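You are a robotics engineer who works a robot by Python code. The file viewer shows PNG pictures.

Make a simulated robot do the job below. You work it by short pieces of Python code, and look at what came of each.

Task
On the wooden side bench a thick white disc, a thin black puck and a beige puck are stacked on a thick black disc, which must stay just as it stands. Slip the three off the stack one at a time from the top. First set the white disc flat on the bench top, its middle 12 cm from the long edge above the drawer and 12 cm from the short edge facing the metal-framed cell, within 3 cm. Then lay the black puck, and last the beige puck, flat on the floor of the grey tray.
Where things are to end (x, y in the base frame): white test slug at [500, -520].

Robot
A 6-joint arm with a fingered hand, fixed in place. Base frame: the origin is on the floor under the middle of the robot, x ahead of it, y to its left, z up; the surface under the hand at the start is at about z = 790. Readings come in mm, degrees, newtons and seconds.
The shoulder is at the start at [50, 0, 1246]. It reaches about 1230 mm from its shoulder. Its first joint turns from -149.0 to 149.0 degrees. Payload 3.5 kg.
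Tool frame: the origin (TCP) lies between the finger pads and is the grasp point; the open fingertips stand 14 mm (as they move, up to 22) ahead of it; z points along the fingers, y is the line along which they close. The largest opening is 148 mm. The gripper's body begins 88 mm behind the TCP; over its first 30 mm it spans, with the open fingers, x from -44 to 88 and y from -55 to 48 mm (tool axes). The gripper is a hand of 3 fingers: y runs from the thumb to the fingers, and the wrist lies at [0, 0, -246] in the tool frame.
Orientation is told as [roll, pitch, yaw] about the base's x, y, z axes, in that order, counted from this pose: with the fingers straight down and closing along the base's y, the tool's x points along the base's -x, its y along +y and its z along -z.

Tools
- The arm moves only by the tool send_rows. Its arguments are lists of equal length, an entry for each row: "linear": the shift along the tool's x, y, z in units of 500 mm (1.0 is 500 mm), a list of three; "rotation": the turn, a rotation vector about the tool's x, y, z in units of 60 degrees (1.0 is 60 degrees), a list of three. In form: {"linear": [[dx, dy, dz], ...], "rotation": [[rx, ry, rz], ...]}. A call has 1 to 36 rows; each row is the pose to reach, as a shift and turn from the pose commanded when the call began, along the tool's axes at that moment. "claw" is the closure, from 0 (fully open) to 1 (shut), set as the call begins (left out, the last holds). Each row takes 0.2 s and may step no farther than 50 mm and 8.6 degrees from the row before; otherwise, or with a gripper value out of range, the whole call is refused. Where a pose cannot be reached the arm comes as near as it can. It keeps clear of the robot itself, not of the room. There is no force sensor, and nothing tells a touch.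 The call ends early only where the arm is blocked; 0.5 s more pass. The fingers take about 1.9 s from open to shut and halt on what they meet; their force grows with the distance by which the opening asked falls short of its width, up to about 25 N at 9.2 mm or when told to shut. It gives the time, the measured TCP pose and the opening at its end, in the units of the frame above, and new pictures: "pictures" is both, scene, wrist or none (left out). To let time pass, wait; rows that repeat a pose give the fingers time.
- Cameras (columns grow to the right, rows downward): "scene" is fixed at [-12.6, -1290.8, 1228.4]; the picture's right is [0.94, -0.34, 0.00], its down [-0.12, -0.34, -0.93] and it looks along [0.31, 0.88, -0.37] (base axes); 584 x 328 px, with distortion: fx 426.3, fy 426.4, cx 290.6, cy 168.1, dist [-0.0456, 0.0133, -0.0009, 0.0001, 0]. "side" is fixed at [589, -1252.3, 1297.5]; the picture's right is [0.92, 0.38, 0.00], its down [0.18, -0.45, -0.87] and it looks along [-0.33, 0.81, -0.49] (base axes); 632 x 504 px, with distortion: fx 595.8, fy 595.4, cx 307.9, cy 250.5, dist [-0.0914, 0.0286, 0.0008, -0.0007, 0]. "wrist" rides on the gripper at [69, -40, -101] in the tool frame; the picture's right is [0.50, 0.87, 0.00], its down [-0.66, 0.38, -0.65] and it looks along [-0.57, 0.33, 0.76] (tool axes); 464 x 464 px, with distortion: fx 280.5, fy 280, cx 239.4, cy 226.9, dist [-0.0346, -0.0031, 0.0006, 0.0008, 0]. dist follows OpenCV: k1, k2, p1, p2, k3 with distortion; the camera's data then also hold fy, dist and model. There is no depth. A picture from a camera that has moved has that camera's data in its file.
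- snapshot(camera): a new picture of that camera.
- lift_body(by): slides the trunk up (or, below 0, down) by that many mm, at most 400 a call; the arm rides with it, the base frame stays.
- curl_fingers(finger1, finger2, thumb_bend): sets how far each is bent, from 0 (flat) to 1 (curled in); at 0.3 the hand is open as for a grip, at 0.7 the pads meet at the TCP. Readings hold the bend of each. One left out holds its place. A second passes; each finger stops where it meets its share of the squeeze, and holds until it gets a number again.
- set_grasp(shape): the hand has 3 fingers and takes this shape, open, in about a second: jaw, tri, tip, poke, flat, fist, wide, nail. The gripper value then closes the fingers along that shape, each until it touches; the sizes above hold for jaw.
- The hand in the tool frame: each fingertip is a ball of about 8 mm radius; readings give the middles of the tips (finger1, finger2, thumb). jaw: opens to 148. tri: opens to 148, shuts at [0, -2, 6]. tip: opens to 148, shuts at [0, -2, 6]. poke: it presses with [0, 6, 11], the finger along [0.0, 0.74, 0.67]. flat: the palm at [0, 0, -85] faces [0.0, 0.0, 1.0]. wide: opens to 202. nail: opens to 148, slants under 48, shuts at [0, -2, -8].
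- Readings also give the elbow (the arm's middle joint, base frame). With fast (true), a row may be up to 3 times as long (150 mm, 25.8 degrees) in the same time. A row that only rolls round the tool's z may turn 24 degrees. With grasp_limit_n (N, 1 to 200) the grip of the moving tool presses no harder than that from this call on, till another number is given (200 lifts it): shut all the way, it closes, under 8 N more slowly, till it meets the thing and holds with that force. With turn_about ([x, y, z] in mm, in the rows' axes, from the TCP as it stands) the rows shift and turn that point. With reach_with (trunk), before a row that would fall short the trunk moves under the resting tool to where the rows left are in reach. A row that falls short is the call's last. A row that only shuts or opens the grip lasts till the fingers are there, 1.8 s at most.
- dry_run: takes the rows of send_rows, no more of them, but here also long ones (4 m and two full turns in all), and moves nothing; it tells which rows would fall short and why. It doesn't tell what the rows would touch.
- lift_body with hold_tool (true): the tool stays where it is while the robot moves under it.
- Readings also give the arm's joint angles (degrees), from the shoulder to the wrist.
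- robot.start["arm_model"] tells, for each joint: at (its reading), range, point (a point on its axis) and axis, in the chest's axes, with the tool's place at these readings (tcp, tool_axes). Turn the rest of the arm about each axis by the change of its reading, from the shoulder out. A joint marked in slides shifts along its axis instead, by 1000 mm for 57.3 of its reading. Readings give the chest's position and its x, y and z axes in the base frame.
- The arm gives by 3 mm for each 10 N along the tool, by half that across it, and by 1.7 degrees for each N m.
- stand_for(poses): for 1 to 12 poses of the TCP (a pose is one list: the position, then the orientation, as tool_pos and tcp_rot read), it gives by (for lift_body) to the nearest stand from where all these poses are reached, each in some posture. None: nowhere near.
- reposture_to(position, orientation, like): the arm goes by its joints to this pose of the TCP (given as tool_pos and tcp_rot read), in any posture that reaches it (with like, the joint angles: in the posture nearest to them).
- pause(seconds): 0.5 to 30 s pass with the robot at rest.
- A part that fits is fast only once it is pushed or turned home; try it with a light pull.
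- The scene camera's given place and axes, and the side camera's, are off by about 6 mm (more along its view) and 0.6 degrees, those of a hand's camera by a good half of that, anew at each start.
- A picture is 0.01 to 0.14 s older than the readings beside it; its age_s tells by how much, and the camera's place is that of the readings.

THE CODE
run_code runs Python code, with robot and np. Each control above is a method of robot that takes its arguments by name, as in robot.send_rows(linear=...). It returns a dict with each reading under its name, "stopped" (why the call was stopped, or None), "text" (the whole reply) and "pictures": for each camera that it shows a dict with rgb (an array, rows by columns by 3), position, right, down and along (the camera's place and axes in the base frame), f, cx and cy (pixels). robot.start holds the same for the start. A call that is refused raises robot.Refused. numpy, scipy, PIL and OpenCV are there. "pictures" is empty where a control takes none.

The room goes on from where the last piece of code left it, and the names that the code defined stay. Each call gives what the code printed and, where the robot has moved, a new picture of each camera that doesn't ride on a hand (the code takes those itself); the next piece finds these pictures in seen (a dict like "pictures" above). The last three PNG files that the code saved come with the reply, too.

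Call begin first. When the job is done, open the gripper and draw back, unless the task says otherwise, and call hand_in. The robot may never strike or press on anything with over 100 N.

Request:
begin()

```text
The code runs in /workdir/runs/start0.
time_s: 0.0
tool_pos: [449.5, -491.2, 999.4]
tcp_rot: [0.1, 0.0, -0.1]
width: 147.9
shape: jaw
bend: [0.3, 0.3, 0.3]
fingertips: [[71.3, 40.8, 5.8], [-71.1, 41.7, 5.6], [0.4, -83.0, 6.4]]
joint angles: [50.9, 0.0, 5.5, 5.5, 0.0, -90.0, -140.9]
elbow: [385.9, -413.3, 1247.3]
trunk travel left (down, up): [-761.0, 209.0]
chest position: [-0.6, 1.4, 1246.4]
chest axes: [[1.0, -0.0004, 0.0], [0.0004, 1.0, 0.0], [0.0, 0.0, 1.0]]
at 0 s; pictures: scene, side
```

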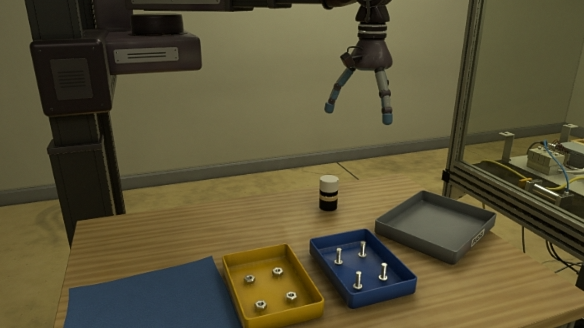

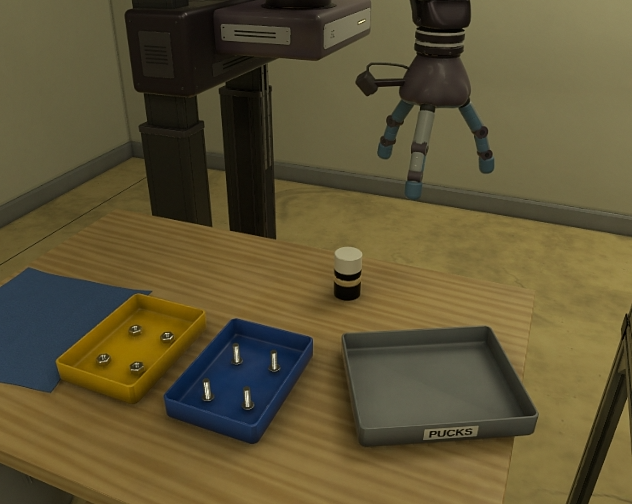

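```python
import numpy as np, cv2
from PIL import Image
print(robot.start.keys())
for k,v in robot.start.items():
    if k not in('pictures','text'): print(k,v)
for k,v in robot.start['pictures'].items():
    print(k,{a:b for a,b in v.items() if a!='rgb'})
r=robot.snapshot(camera='wrist')
print(r['text'])
w=r['pictures']['wrist']
print({a:b for a,b in w.items() if a!='rgb'})
def save(img,name,box=None,s=2):
    im=Image.fromarray(img)
    if box: im=im.crop(box)
    im=im.resize((int(im.width*s),int(im.height*s)),Image.BICUBIC); im.save(name)
save(w['rgb'],'w.png')
save(robot.start['pictures']['side']['rgb'],'s1.png',(300,225,400,325),8)
save(robot.start['pictures']['scene']['rgb'],'s2.png',(290,155,370,235),10)
```

```text
dict_keys(['stopped', 'text', 'time_s', 'tool_pos', 'tcp_rot', 'width', 'shape', 'bend', 'fingertips', 'joint angles', 'elbow', 'trunk travel left (down, up)', 'chest position', 'chest axes', 'pictures', 'arm_model'])
stopped None
time_s 0.0
tool_pos [449.5, -491.2, 999.4]
tcp_rot [0.1, 0.0, -0.1]
width 147.9
shape jaw
bend [0.3, 0.3, 0.3]
fingertips [[71.3, 40.8, 5.8], [-71.1, 41.7, 5.6], [0.4, -83.0, 6.4]]
joint angles [50.9, 0.0, 5.5, 5.5, 0.0, -90.0, -140.9]
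elbow [385.9, -413.3, 1247.3]
trunk travel left (down, up) [-761.0, 209.0]
chest position [-0.6, 1.4, 1246.4]
chest axes [[1.0, -0.0004, 0.0], [0.0004, 1.0, 0.0], [0.0, 0.0, 1.0]]
arm_model {'at': [50.88, 0.0, 5.53, 5.52, -0.01, -90.0, -140.85], 'range': [[-147.0, 147.0], [0.0, 0.0], [0.0, 16.0], [0.0, 16.0], [-164.0, 164.0], [-115.0, 115.0], [-172.0, 172.0]], 'point': [[50.1, 0.0, -109.9], [50.1, 0.0, 0.1], [312.8, -323.0, 0.1], [386.3, -413.4, 0.1], [386.3, -413.4, 0.1], [449.4, -490.9, 0.1], [449.4, -490.9, -64.9]], 'axis': [[0.0, 0.0, -1.0], [0.0, 0.0, 0.0], [0.631, -0.7758, 0.0], [0.631, -0.7758, 0.0], [0.631, -0.7758, 0.0], [-0.7758, -0.631, 0.0002], [-0.0002, 0.0, -1.0]], 'slides': [False, False, True, True, False, False, False], 'tcp': [449.4, -490.9, -245.6], 'tool_axes': [[-1.0, 0.0004, 0.0002], [0.0004, 1.0, 0.0], [-0.0002, 0.0, -1.0]]}
scene {'position': array([  -12.6, -1290.8,  1228.4]), 'right': array([ 0.942 , -0.3356,  0.    ]), 'down': array([-0.1228, -0.3448, -0.9306]), 'along': array([ 0.3123,  0.8766, -0.366 ]), 'f': 426.3, 'cx': 290.6, 'cy': 168.1, 'fy': 426.4, 'dist': array([-0.0456,  0.0133, -0.0009,  0.0001,  0.    ]), 'model': 'radial', 'age_s': 0.102}
wrist {'position': array([ 381.6, -530.9, 1102.1]), 'right': array([-4.997e-01,  8.662e-01,  4.000e-04]), 'down': array([0.6547, 0.3773, 0.655 ]), 'along': array([ 0.5672,  0.3276, -0.7556]), 'f': 280.5, 'cx': 239.4, 'cy': 226.9, 'fy': 280.0, 'dist': array([-0.0346, -0.0031,  0.0006,  0.0008,  0.    ]), 'model': 'radial', 'age_s': 0.091}
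side {'position': array([  589. , -1252.3,  1297.5]), 'right': array([0.9245, 0.3812, 0.    ]), 'down': array([ 0.1849, -0.4485, -0.8745]), 'along': array([-0.3333,  0.8084, -0.4851]), 'f': 595.8, 'cx': 307.9, 'cy': 250.5, 'fy': 595.4, 'dist': array([-0.0914,  0.0286,  0.0008, -0.0007,  0.    ]), 'model': 'radial', 'age_s': 0.117}
taken
{'position': array([ 381.6, -530.9, 1102.1]), 'right': array([-4.997e-01,  8.662e-01,  4.000e-04]), 'down': array([0.6547, 0.3773, 0.655 ]), 'along': array([ 0.5672,  0.3276, -0.7556]), 'f': 280.5, 'cx': 239.4, 'cy': 226.9, 'fy': 280.0, 'dist': array([-0.0346, -0.0031,  0.0006,  0.0008,  0.    ]), 'model': 'radial', 'age_s': 0.091}
at 0 s; pictures: w.png, s1.png, s2.png
```

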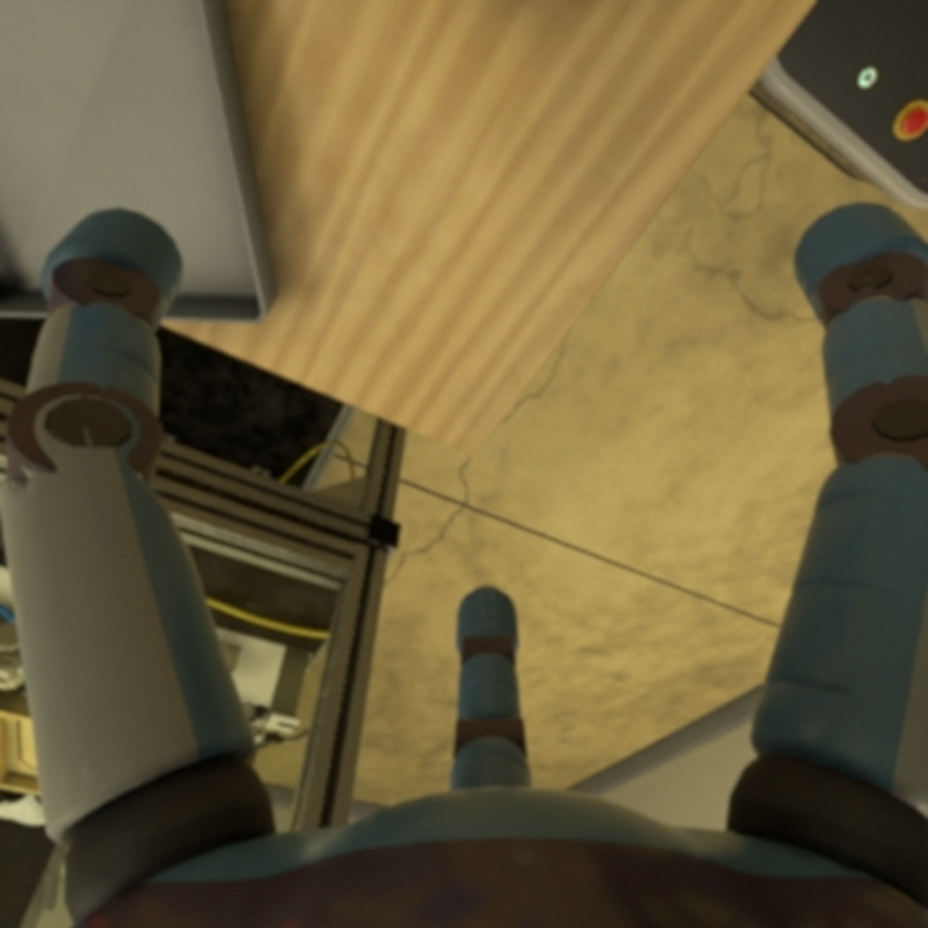

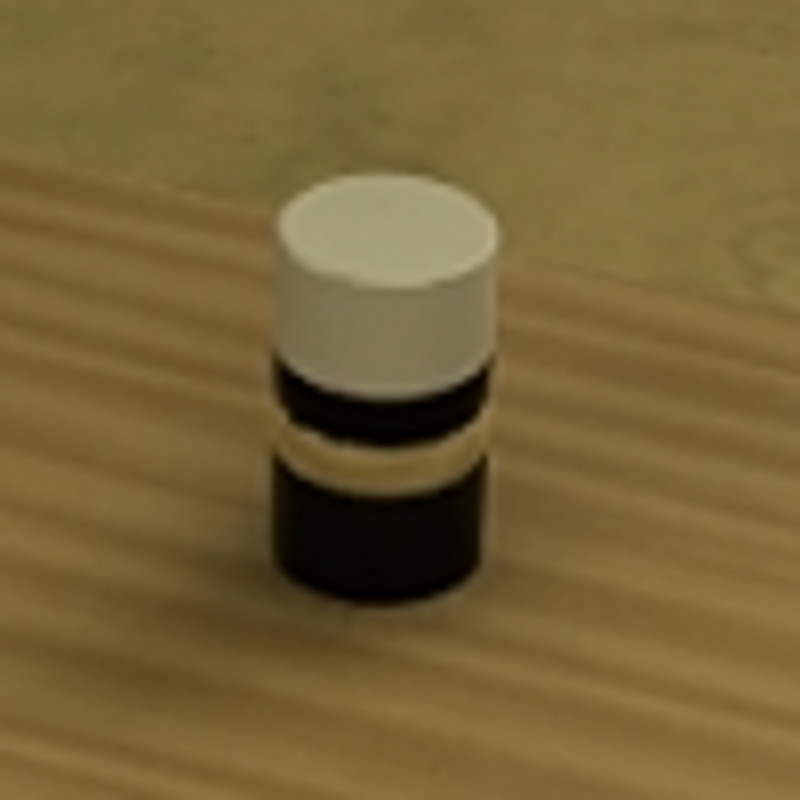

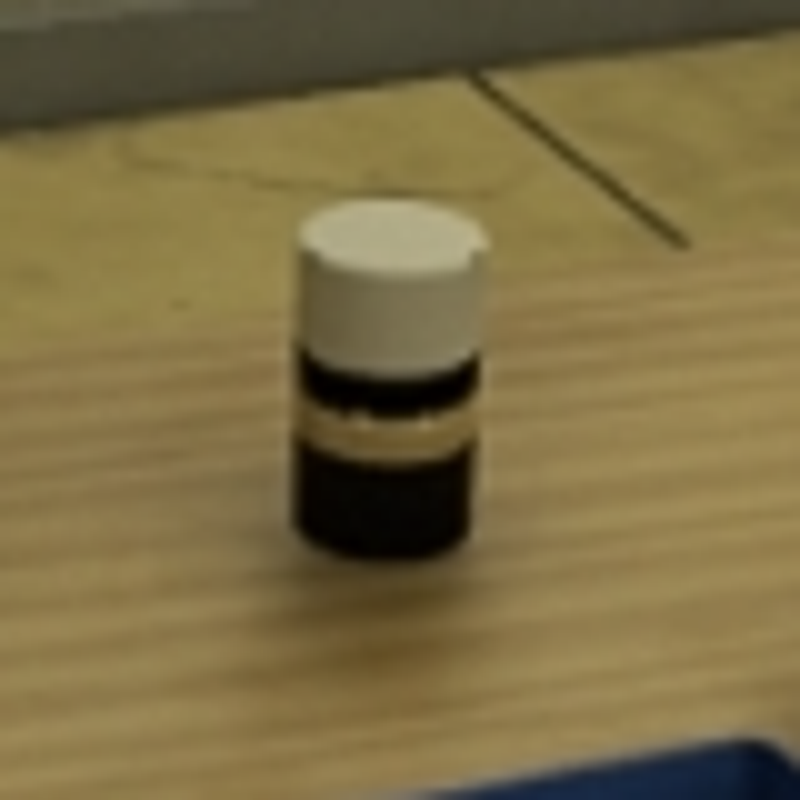

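```python
from scipy.spatial.transform import Rotation as Rot
def K(c): return np.array([[c['f'],0,c['cx']],[0,c['fy'],c['cy']],[0,0,1.]])
def Rc(c): return np.array([c['right'],c['down'],c['along']])
def ray(c,u,v):
    p=cv2.undistortPoints(np.array([[[u,v]]],float),K(c),np.array(c['dist']))[0,0]
    d=Rc(c).T@np.array([p[0],p[1],1]); return np.array(c['position']),d/np.linalg.norm(d)
def proj(c,P):
    P=np.atleast_2d(np.array(P,float)); q=(P-c['position'])@Rc(c).T
    return cv2.projectPoints(q,np.zeros(3),np.zeros(3),K(c),np.array(c['dist']))[0][:,0]
def onz(c,u,v,z):
    o,d=ray(c,u,v); return o+d*(z-o[2])/d[2]
def tri(obs):
    A=np.zeros((3,3));b=np.zeros(3);rs=[]
    for c,u,v in obs:
        o,d=ray(c,u,v);M=np.eye(3)-np.outer(d,d);A+=M;b+=M@o;rs.append((o,M))
    p=np.linalg.solve(A,b);return p,[round(float(np.linalg.norm(M@(p-o))),1) for o,M in rs]
np.set_printoptions(precision=2,suppress=True)
S=robot.start['pictures']['side'];C=robot.start['pictures']['scene']
def c2(box,s,u,v): return box[0]+(u+.5)/s-.5, box[1]+(v+.5)/s-.5
print('top',tri([(S,*c2((300,225),8,387,230)),(C,*c2((290,155),10,394,237))]))
print('bottom',tri([(S,*c2((300,225),8,378,548)),(C,*c2((290,155),10,382,525))]))
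print('corner',onz(S,535,290,790),onz(w,233,226,790),onz(S,108,210,790),onz(C,77,220,790))
print(tri([(S,535,290),(w,233,226)]))
for p in [(343,334),(490,326),(538,414),(360,432)]: print(onz(S,*p,820))
for p in [(375,222),(423,191),(495,212),(456,253)]: print(onz(C,*p,820))
save(S['rgb'],'s1.png',None,2);save(C['rgb'],'s2.png',None,2)
```

```text
top (array([ 350.92, -519.35,  868.86]), [2.1, 2.1])
bottom (array([ 351.22, -518.26,  798.58]), [2.3, 2.3])
corner [ 623.11 -388.46  790.  ] [ 619.06 -404.6   790.  ] [-198.44 -404.22  790.  ] [-177.16 -375.24  790.  ]
(array([ 619.71, -404.25,  795.62]), [4.2, 4.2])
[ 390.5  -649.19  820.  ]
[ 569.71 -557.52  820.  ]
[ 643.24 -707.33  820.  ]
[ 465.6  -806.32  820.  ]
[ 395.57 -644.22  820.  ]
[ 575.58 -551.8   820.  ]
[ 654.13 -692.76  820.  ]
[ 472.   -791.65  820.  ]
at 0 s; pictures: s1.png, s2.png
```

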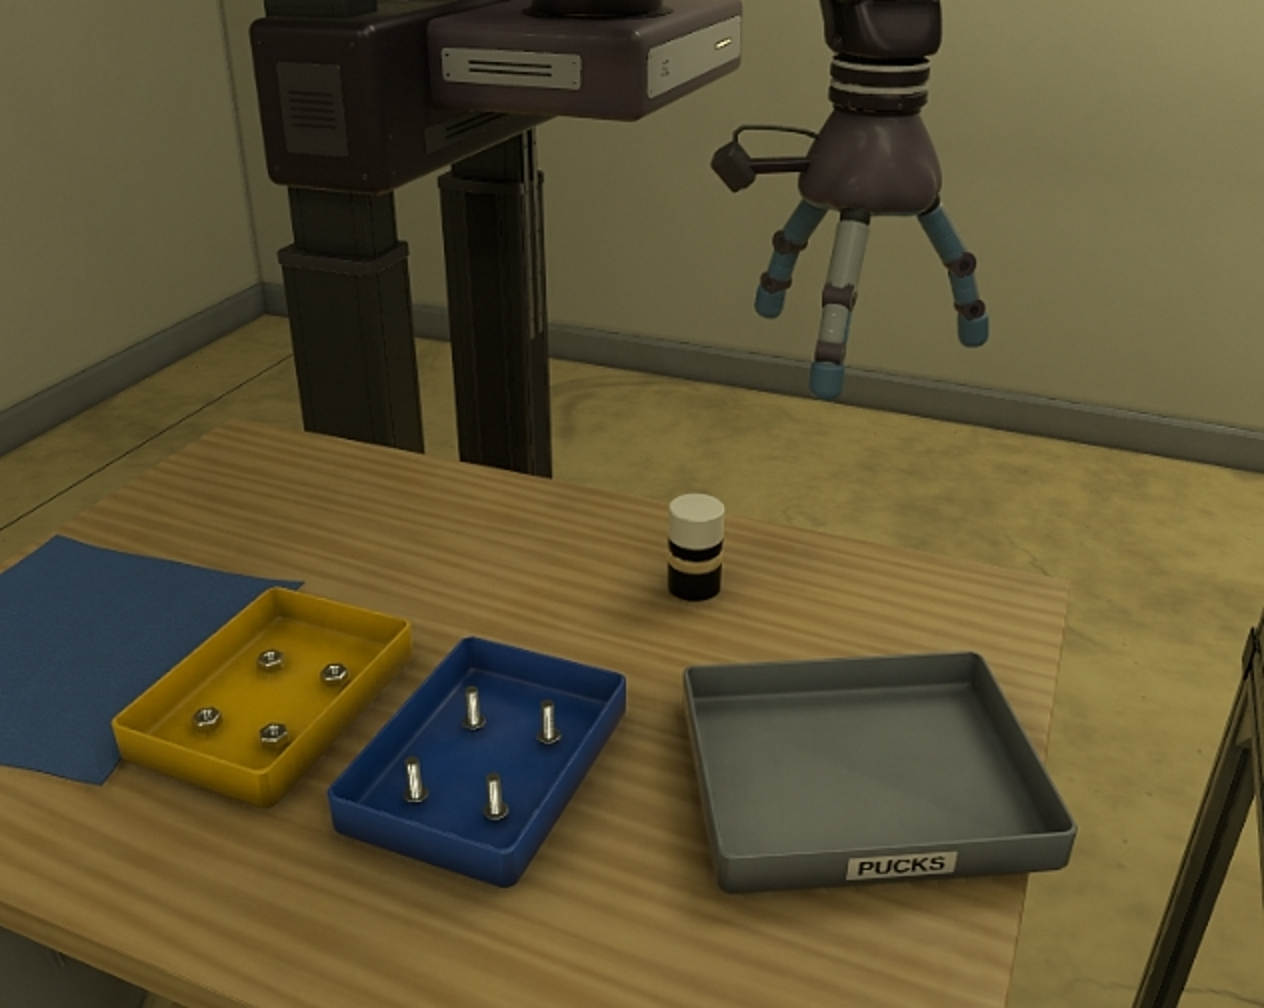

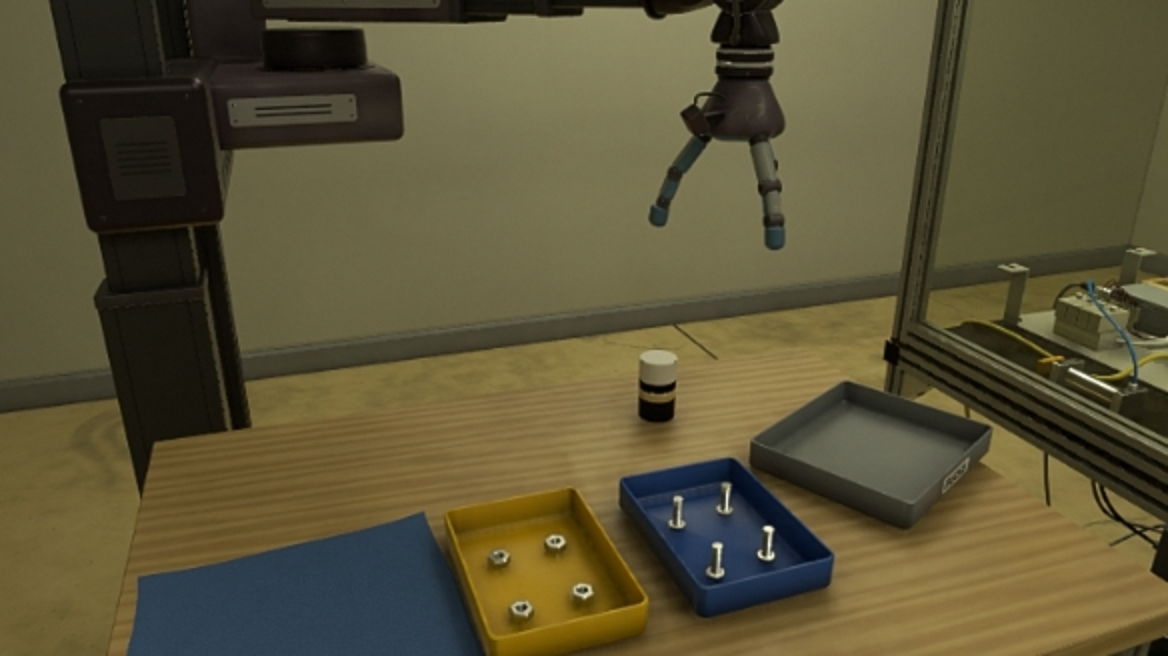

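```python
R0=np.diag([-1.,1,-1])
def Rof(rpy): return Rot.from_euler('xyz',rpy,degrees=True).as_matrix()@R0
st={'p':np.array(robot.start['tool_pos'],float),'R':Rof([0,0,0])}
def mkrows(p,R,step=30,rstep=6,hold=0):
    p0,Ra=st['p'],st['R']
    d=Ra.T@(np.array(p,float)-p0); rv=Rot.from_matrix(Ra.T@R).as_rotvec(degrees=True)
    n=int(max(1,np.ceil(np.linalg.norm(d)/step),np.ceil(np.linalg.norm(rv)/rstep)))
    ts=[(i+1)/n for i in range(n)]+[1]*hold
    return [list(map(float,d*t/500)) for t in ts],[list(map(float,rv*t/60)) for t in ts]
for tgt in ([351,-519,999],[351,-519,950],[351,-519,850],[500,-520,810],[520,-680,810]):
    l,ro=mkrows(tgt,Rof([0,0,0]))
    print(tgt,robot.dry_run(linear=l,rotation=ro)['text'])
```

```text
[351, -519, 999] every row is in reach
fingertips at the last pose, as now bent (base frame): [[280.0, -478.0, 994.0], [422.0, -478.0, 994.0], [351.0, -601.0, 994.0]]
[351, -519, 950] would fall short: row 1, 2, 3, 4 (row 1: the arm can't take that pose from this posture; short by 26.0 mm and 0.0 degrees; the last pose is in reach with the trunk moved by -50.0 mm; with reach_with the robot looks for a place from which the rows are in reach)
fingertips at the last pose, as now bent (base frame): [[280.0, -478.0, 945.0], [422.0, -478.0, 945.0], [351.0, -601.0, 945.0]]
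[351, -519, 850] would fall short: row 1, 2, 3, 4, 5, 6, 7 (row 1: the arm can't take that pose from this posture; short by 25.0 mm and 0.0 degrees; the last pose is in reach with the trunk moved by -150.0 mm; with reach_with the robot looks for a place from which the rows are in reach)
fingertips at the last pose, as now bent (base frame): [[280.0, -478.0, 845.0], [422.0, -478.0, 845.0], [351.0, -601.0, 845.0]]
[500, -520, 810] would fall short: row 1, 2, 3, 4, 5, 6, 7 (row 1: the arm can't take that pose from this posture; short by 28.0 mm and 0.0 degrees; no clear posture reaches the last pose from here; with reach_with the robot looks for a place from which the rows are in reach)
fingertips at the last pose, as now bent (base frame): [[429.0, -479.0, 805.0], [571.0, -479.0, 805.0], [500.0, -602.0, 805.0]]
[520, -680, 810] would fall short: row 1, 2, 3, 4, 5, 6, 7, 8, 9, 10 (row 1: the arm can't take that pose from this posture; short by 27.0 mm and 0.0 degrees; no clear posture reaches the last pose from here; with reach_with the robot looks for a place from which the rows are in reach)
fingertips at the last pose, as now bent (base frame): [[449.0, -639.0, 805.0], [591.0, -639.0, 805.0], [520.0, -762.0, 805.0]]
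at 0 s; pictures: scene, side
```

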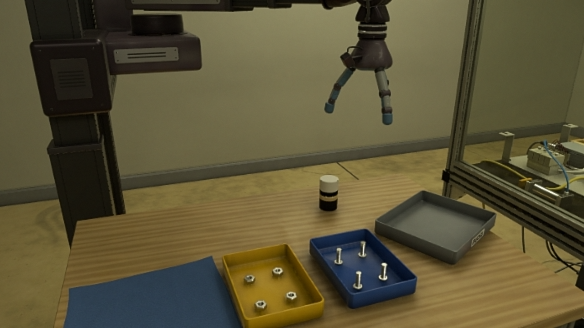

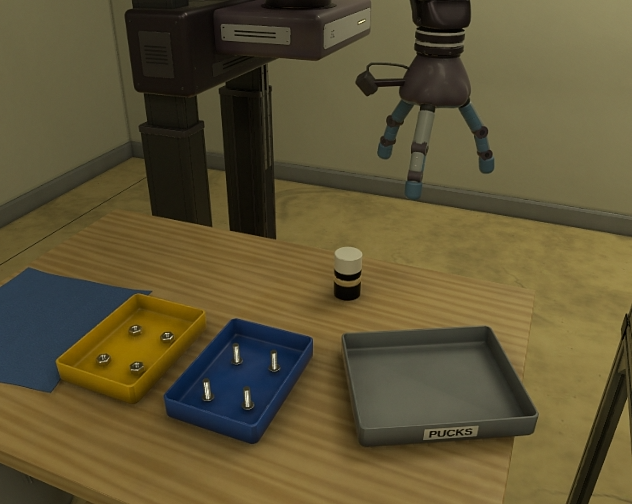

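```python
for tgt in ([351,-519,850],[351,-519,830],[500,-520,810],[500,-520,815],[520,-680,810]):
    print(tgt,robot.stand_for(poses=[tgt+[0,0,0]])['text'])
last={}
def show(r):
    print({k:r.get(k) for k in('stopped','time_s','tool_pos','tcp_rot','width','bend','fingertips')})
    last.update(r)
def move(xy=None,yaw=None,step=25,rstep=6,hold=1,**kw):
    p=st['p'].copy()
    if xy is not None: p[:2]=xy
    R=st['R'] if yaw is None else Rof([0,0,yaw])
    l,ro=mkrows(p,R,step,rstep,hold)
    r=robot.send_rows(linear=l,rotation=ro,**kw); st['p']=p;st['R']=R; show(r); return r
def lift(by):
    r=robot.lift_body(by=float(by)); st['p'][2]+=by; show(r); return r
def snap(cam='wrist'):
    return robot.snapshot(camera=cam)['pictures'][cam]
r=move([351,-519]);print(r['text'])
w1=snap();save(w1['rgb'],'w.png')
```

```text
[351, -519, 850] by: None
[351, -519, 830] by: None
[500, -520, 810] by: None
[500, -520, 815] by: None
[520, -680, 810] by: None
{'stopped': None, 'time_s': 1.6, 'tool_pos': [350.4, -518.7, 1000.1], 'tcp_rot': [0.1, -0.1, -0.1], 'width': 147.9, 'bend': [0.3, 0.3, 0.3], 'fingertips': [[71.3, 40.8, 5.8], [-71.1, 41.7, 5.6], [0.4, -83.0, 6.4]]}
time_s: 1.6
tool_pos: [350.4, -518.7, 1000.1]
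tcp_rot: [0.1, -0.1, -0.1]
width: 147.9
shape: jaw
bend: [0.3, 0.3, 0.3]
fingertips: [[71.3, 40.8, 5.8], [-71.1, 41.7, 5.6], [0.4, -83.0, 6.4]]
joint angles: [59.9, 0.0, 4.6, 4.6, 0.1, -90.0, -149.9]
elbow: [298.7, -435.5, 1247.1]
joints allow a turn about the tool's z of: [320.0, -20.0]
trunk travel left (down, up): [-761.0, 209.0]
chest position: [-0.5, 1.4, 1246.4]
chest axes: [[1.0, 0.0, 0.0], [0.0, 1.0, 0.0], [0.0, 0.0, 1.0]]
at 2 s; pictures: scene, side, w.png
```

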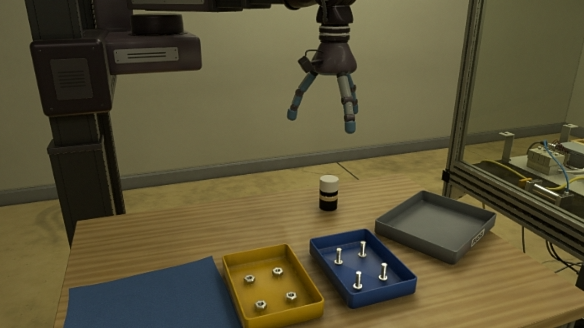

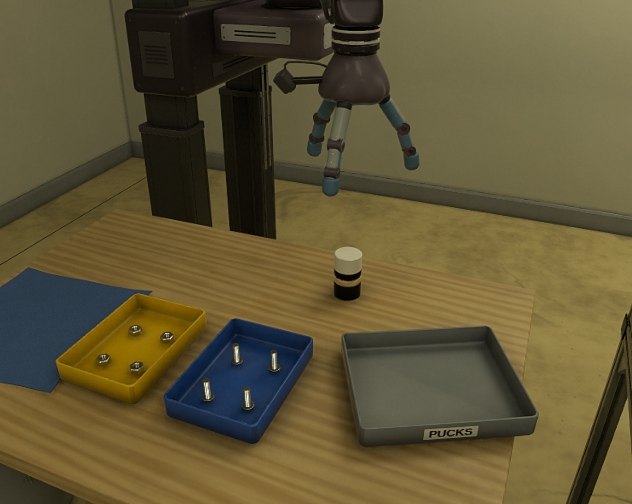

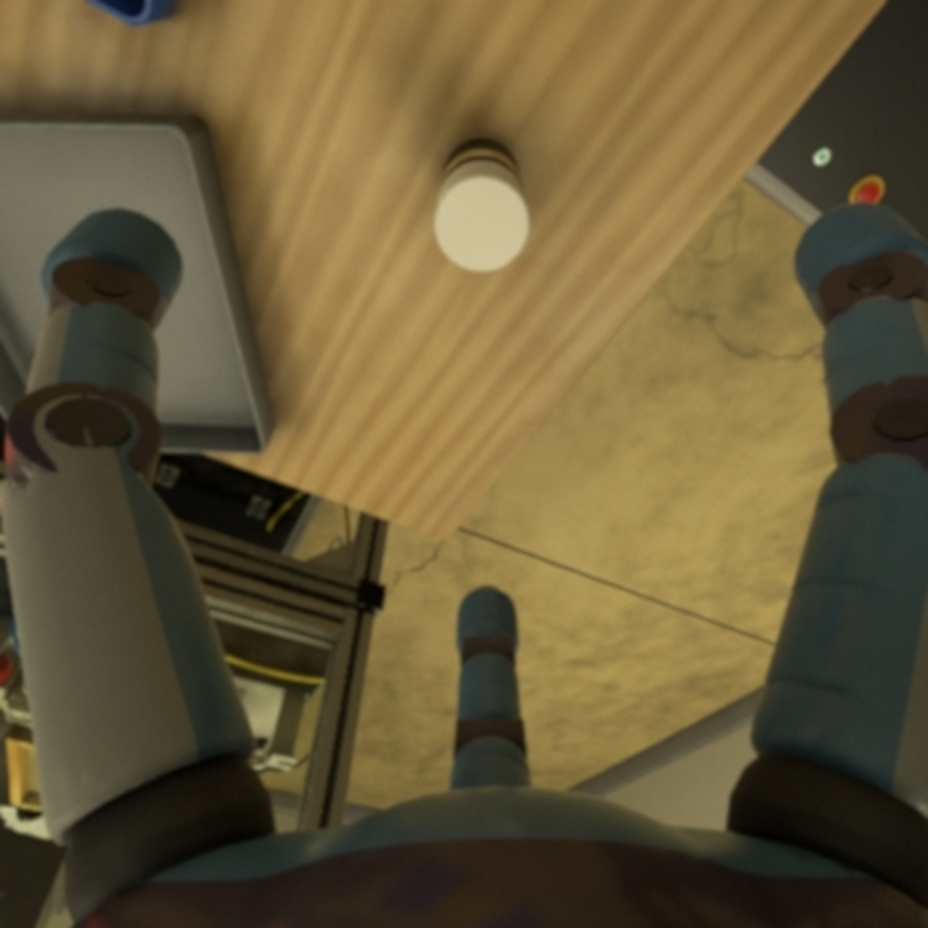

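```python
def claw(c,n=1,**kw):
    r=robot.send_rows(linear=[[0,0,0]]*n,rotation=[[0,0,0]]*n,claw=float(c),**kw); show(r); return r
for c in (0.4,0.55,0.65,0.72):
    print(c);r=claw(c)
w2=snap();save(w2['rgb'],'w.png')
s=snap('side');save(s['rgb'],'s1.png',(270,40,420,320),4)
```

```text
0.4
{'stopped': None, 'time_s': 3.4, 'tool_pos': [350.3, -518.7, 1000.1], 'tcp_rot': [0.1, 0.0, -0.1], 'width': 88.1, 'bend': [0.46, 0.46, 0.46], 'fingertips': [[44.8, 25.5, 6.1], [-46.1, 26.4, 5.8], [0.4, -52.2, 6.7]]}
0.55
{'stopped': None, 'time_s': 4.3, 'tool_pos': [350.3, -518.7, 1000.1], 'tcp_rot': [0.1, 0.0, -0.1], 'width': 65.4, 'bend': [0.53, 0.53, 0.52], 'fingertips': [[35.0, 20.3, 6.2], [-34.6, 19.6, 6.0], [0.3, -40.7, 6.3]]}
0.65
{'stopped': None, 'time_s': 5.6, 'tool_pos': [350.3, -518.7, 1000.1], 'tcp_rot': [0.1, 0.0, -0.1], 'width': 50.0, 'bend': [0.56, 0.56, 0.57], 'fingertips': [[29.7, 16.8, 6.1], [-29.4, 17.2, 6.4], [0.0, -32.7, 6.4]]}
0.72
{'stopped': None, 'time_s': 6.7, 'tool_pos': [350.3, -518.7, 1000.1], 'tcp_rot': [0.1, 0.0, -0.1], 'width': 39.7, 'bend': [0.59, 0.59, 0.59], 'fingertips': [[24.3, 14.2, 5.6], [-24.0, 13.9, 7.3], [-0.2, -27.6, 5.8]]}
at 7 s; pictures: scene, side, w.png, s1.png
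```

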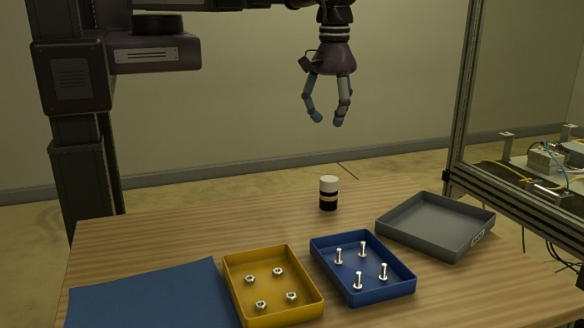

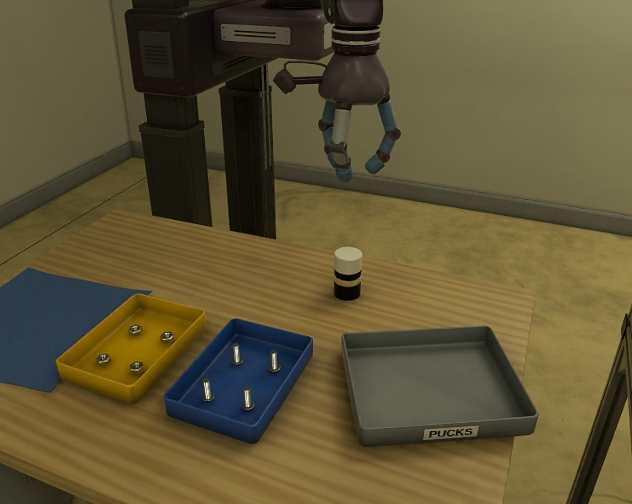

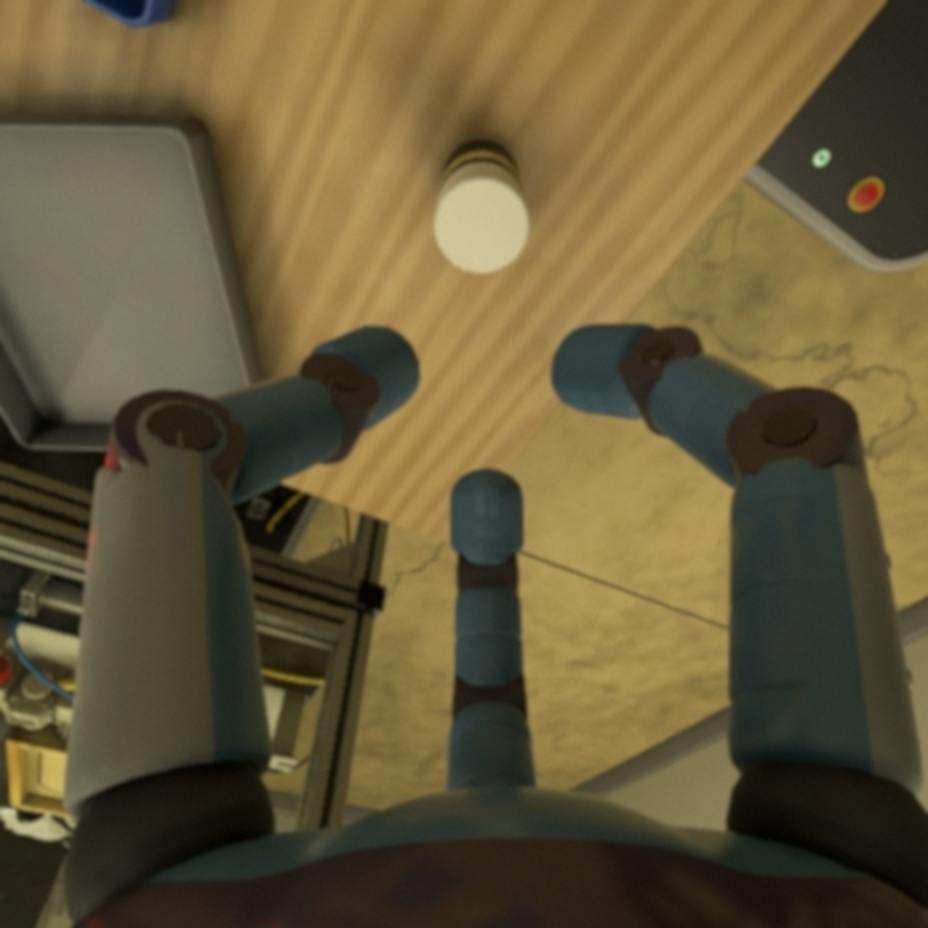

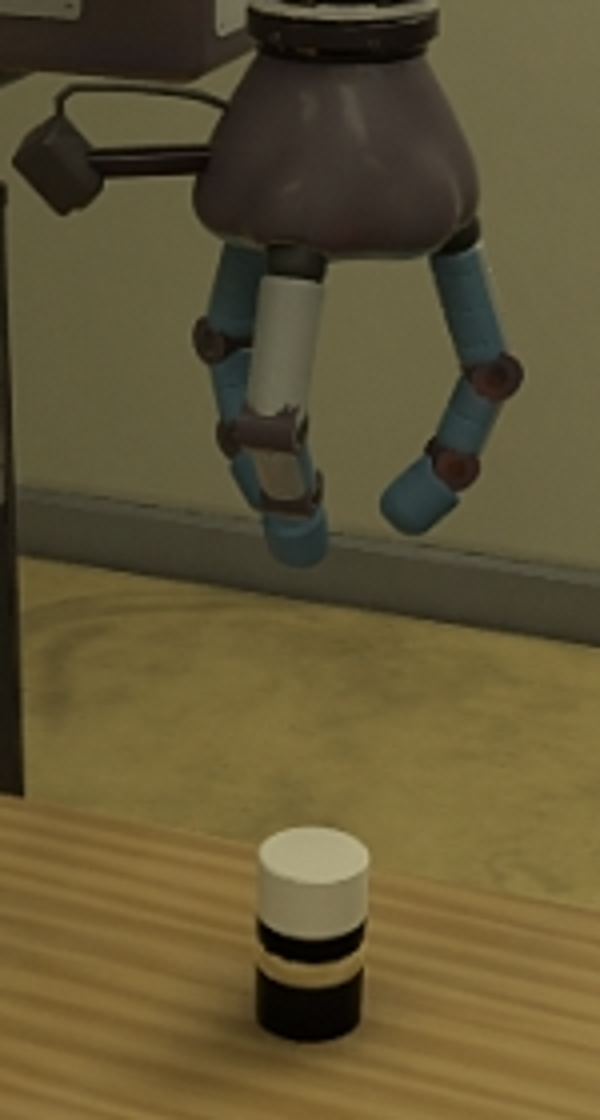

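```python
claw(0.3)
views=[(w2,dict(last))]
lift(-80)
print(last['text'])
v=snap();views.append((v,dict(last)));save(v['rgb'],'w.png')
```

```text
{'stopped': None, 'time_s': 7.8, 'tool_pos': [350.3, -518.7, 1000.1], 'tcp_rot': [0.1, 0.0, -0.1], 'width': 101.7, 'bend': [0.42, 0.42, 0.43], 'fingertips': [[51.3, 30.4, 7.2], [-51.3, 30.0, 6.4], [0.6, -58.9, 6.4]]}
{'stopped': None, 'time_s': 9.2, 'tool_pos': [350.3, -518.5, 921.3], 'tcp_rot': [0.1, 0.0, -0.1], 'width': 101.8, 'bend': [0.42, 0.42, 0.43], 'fingertips': [[51.3, 30.4, 7.2], [-51.3, 30.0, 6.4], [0.6, -58.9, 6.4]]}
time_s: 9.2
tool_pos: [350.3, -518.5, 921.3]
tcp_rot: [0.1, 0.0, -0.1]
width: 101.8
shape: jaw
bend: [0.42, 0.42, 0.43]
fingertips: [[51.3, 30.4, 7.2], [-51.3, 30.0, 6.4], [0.6, -58.9, 6.4]]
joint angles: [59.9, 0.0, 4.6, 4.6, 0.0, -90.0, -149.9]
elbow: [298.5, -431.1, 1167.8]
trunk travel left (down, up): [-681.0, 289.0]
chest position: [-0.8, -0.6, 1165.9]
chest axes: [[1.0, 0.0, 0.0], [0.0, 1.0, 0.0001], [0.0, -0.0001, 1.0]]
at 9 s; pictures: scene, side, w.png
```

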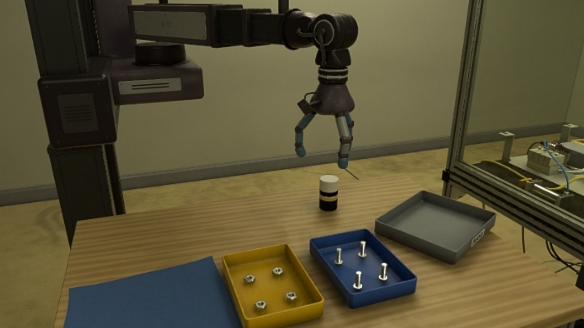

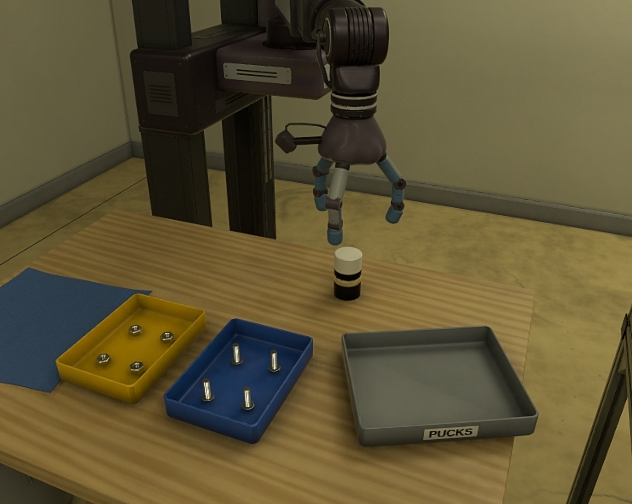

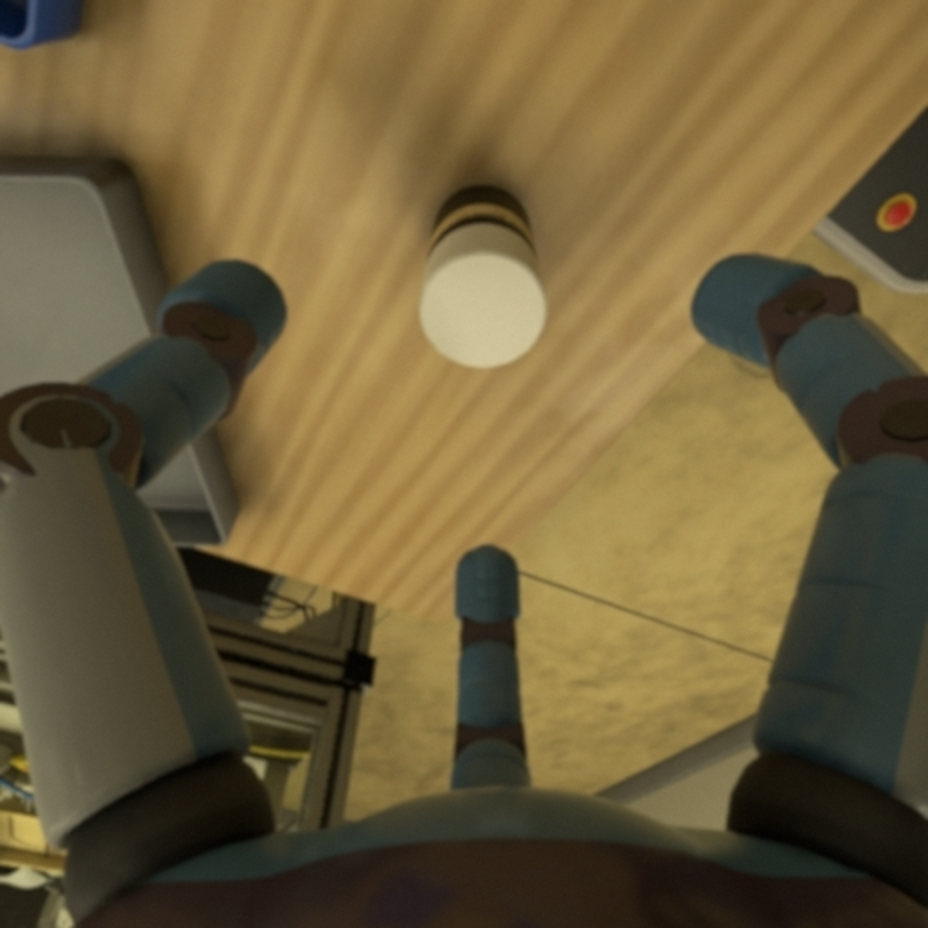

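```python
for yaw in (-60,-120,-180,-240):
    move(yaw=yaw,rstep=8)
    v=snap();views.append((v,dict(last)))
ims=[np.array(Image.fromarray(v['rgb']).crop((180,70,300,210)).resize((360,420),Image.BICUBIC)) for v,_ in views[1:]]
Image.fromarray(np.hstack(ims)).save('w.png')
for v,_ in views: print(v['position'],v['along'])
```

```text
{'stopped': None, 'time_s': 11.4, 'tool_pos': [350.5, -518.5, 920.6], 'tcp_rot': [-0.1, -0.1, -60.0], 'width': 101.8, 'bend': [0.42, 0.42, 0.43], 'fingertips': [[51.3, 30.4, 7.2], [-51.3, 30.0, 6.4], [0.6, -58.9, 6.4]]}
{'stopped': None, 'time_s': 13.5, 'tool_pos': [350.7, -518.8, 920.6], 'tcp_rot': [0.0, 0.0, -119.9], 'width': 101.8, 'bend': [0.42, 0.42, 0.43], 'fingertips': [[51.3, 30.4, 7.2], [-51.3, 30.0, 6.4], [0.6, -58.9, 6.4]]}
{'stopped': None, 'time_s': 15.6, 'tool_pos': [350.4, -519.0, 920.6], 'tcp_rot': [-0.1, -0.2, 180.0], 'width': 101.8, 'bend': [0.42, 0.42, 0.43], 'fingertips': [[51.3, 30.4, 7.2], [-51.3, 30.0, 6.4], [0.6, -58.9, 6.4]]}
{'stopped': None, 'time_s': 17.7, 'tool_pos': [350.2, -518.6, 920.6], 'tcp_rot': [0.1, -0.1, 119.7], 'width': 101.8, 'bend': [0.42, 0.42, 0.43], 'fingertips': [[51.3, 30.4, 7.2], [-51.3, 30.0, 6.4], [0.6, -58.9, 6.4]]}
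[ 282.2 -558.3 1101.9] [ 0.57  0.33 -0.76]
[ 283.  -557.9 1022.9] [ 0.57  0.33 -0.76]
[ 282.1 -477.7 1020.5] [ 0.57 -0.33 -0.76]
[ 351.5 -437.8 1020.8] [-0.   -0.65 -0.76]
[ 420.5 -480.1 1021.3] [-0.57 -0.32 -0.76]
[ 421.  -558.  1022.3] [-0.57  0.33 -0.75]
at 18 s; pictures: scene, side, w.png
```

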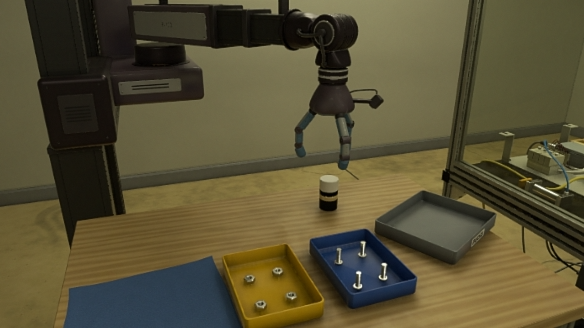

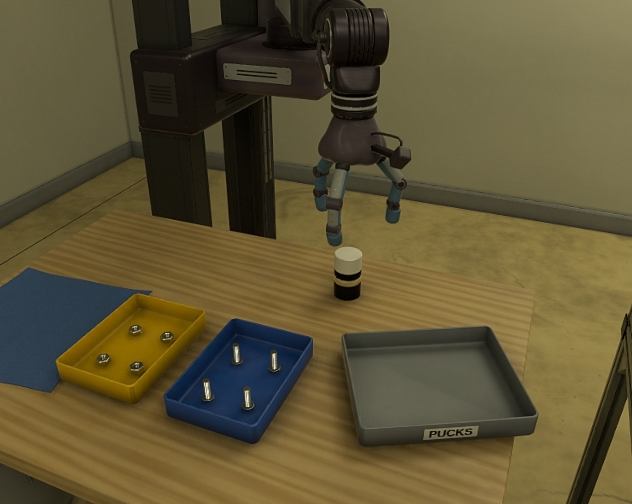

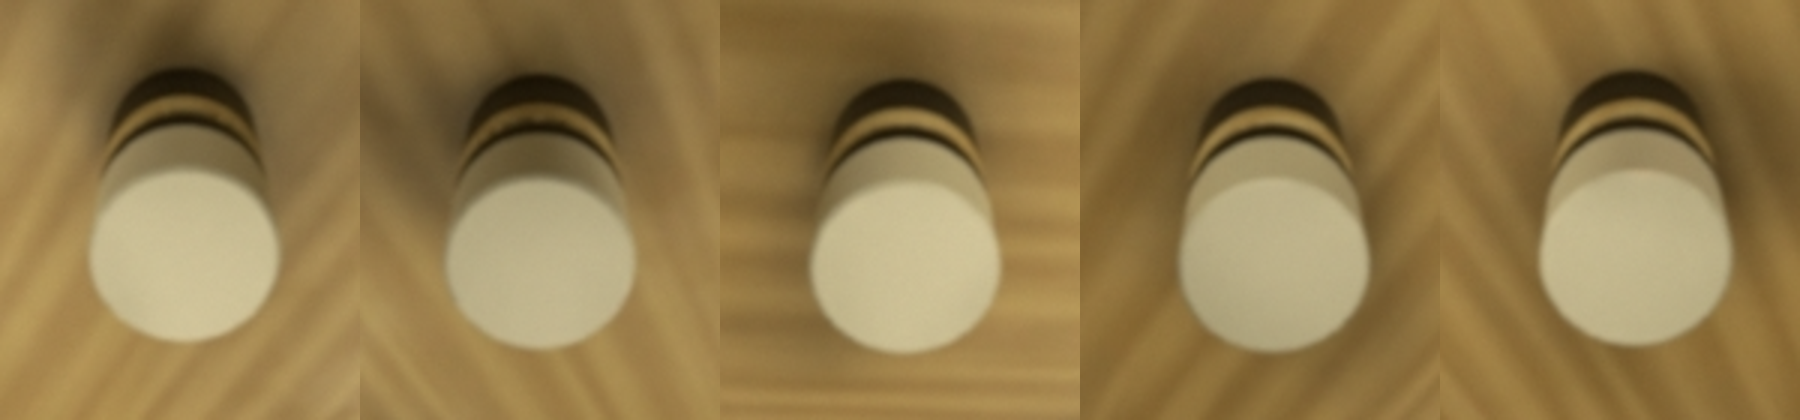

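```python
claw(0.0)
# yaw -240: the camera stands at +x,-y of the TCP. Offset views from there.
for xy in ([400,-548],[440,-572]):
    move(xy)
    v=snap();views.append((v,dict(last)))
save(views[-1][0]['rgb'],'w.png')
save(views[-2][0]['rgb'],'w2.png')
```

```text
{'stopped': None, 'time_s': 18.8, 'tool_pos': [350.3, -518.6, 920.6], 'tcp_rot': [0.2, -0.1, 119.9], 'width': 147.0, 'bend': [0.29, 0.29, 0.31], 'fingertips': [[70.7, 41.3, 5.6], [-71.4, 41.3, 6.3], [0.0, -82.2, 6.2]]}
{'stopped': None, 'time_s': 19.9, 'tool_pos': [399.8, -546.9, 920.0], 'tcp_rot': [0.3, -0.1, 119.9], 'width': 147.0, 'bend': [0.3, 0.3, 0.31], 'fingertips': [[70.7, 41.3, 5.6], [-71.4, 41.3, 6.3], [0.0, -82.2, 6.2]]}
{'stopped': None, 'time_s': 20.9, 'tool_pos': [439.0, -569.1, 920.1], 'tcp_rot': [0.3, -0.1, 119.9], 'width': 147.0, 'bend': [0.3, 0.3, 0.31], 'fingertips': [[70.7, 41.3, 5.6], [-71.4, 41.3, 6.3], [0.0, -82.2, 6.2]]}
at 21 s; pictures: scene, side, w.png, w2.png
```

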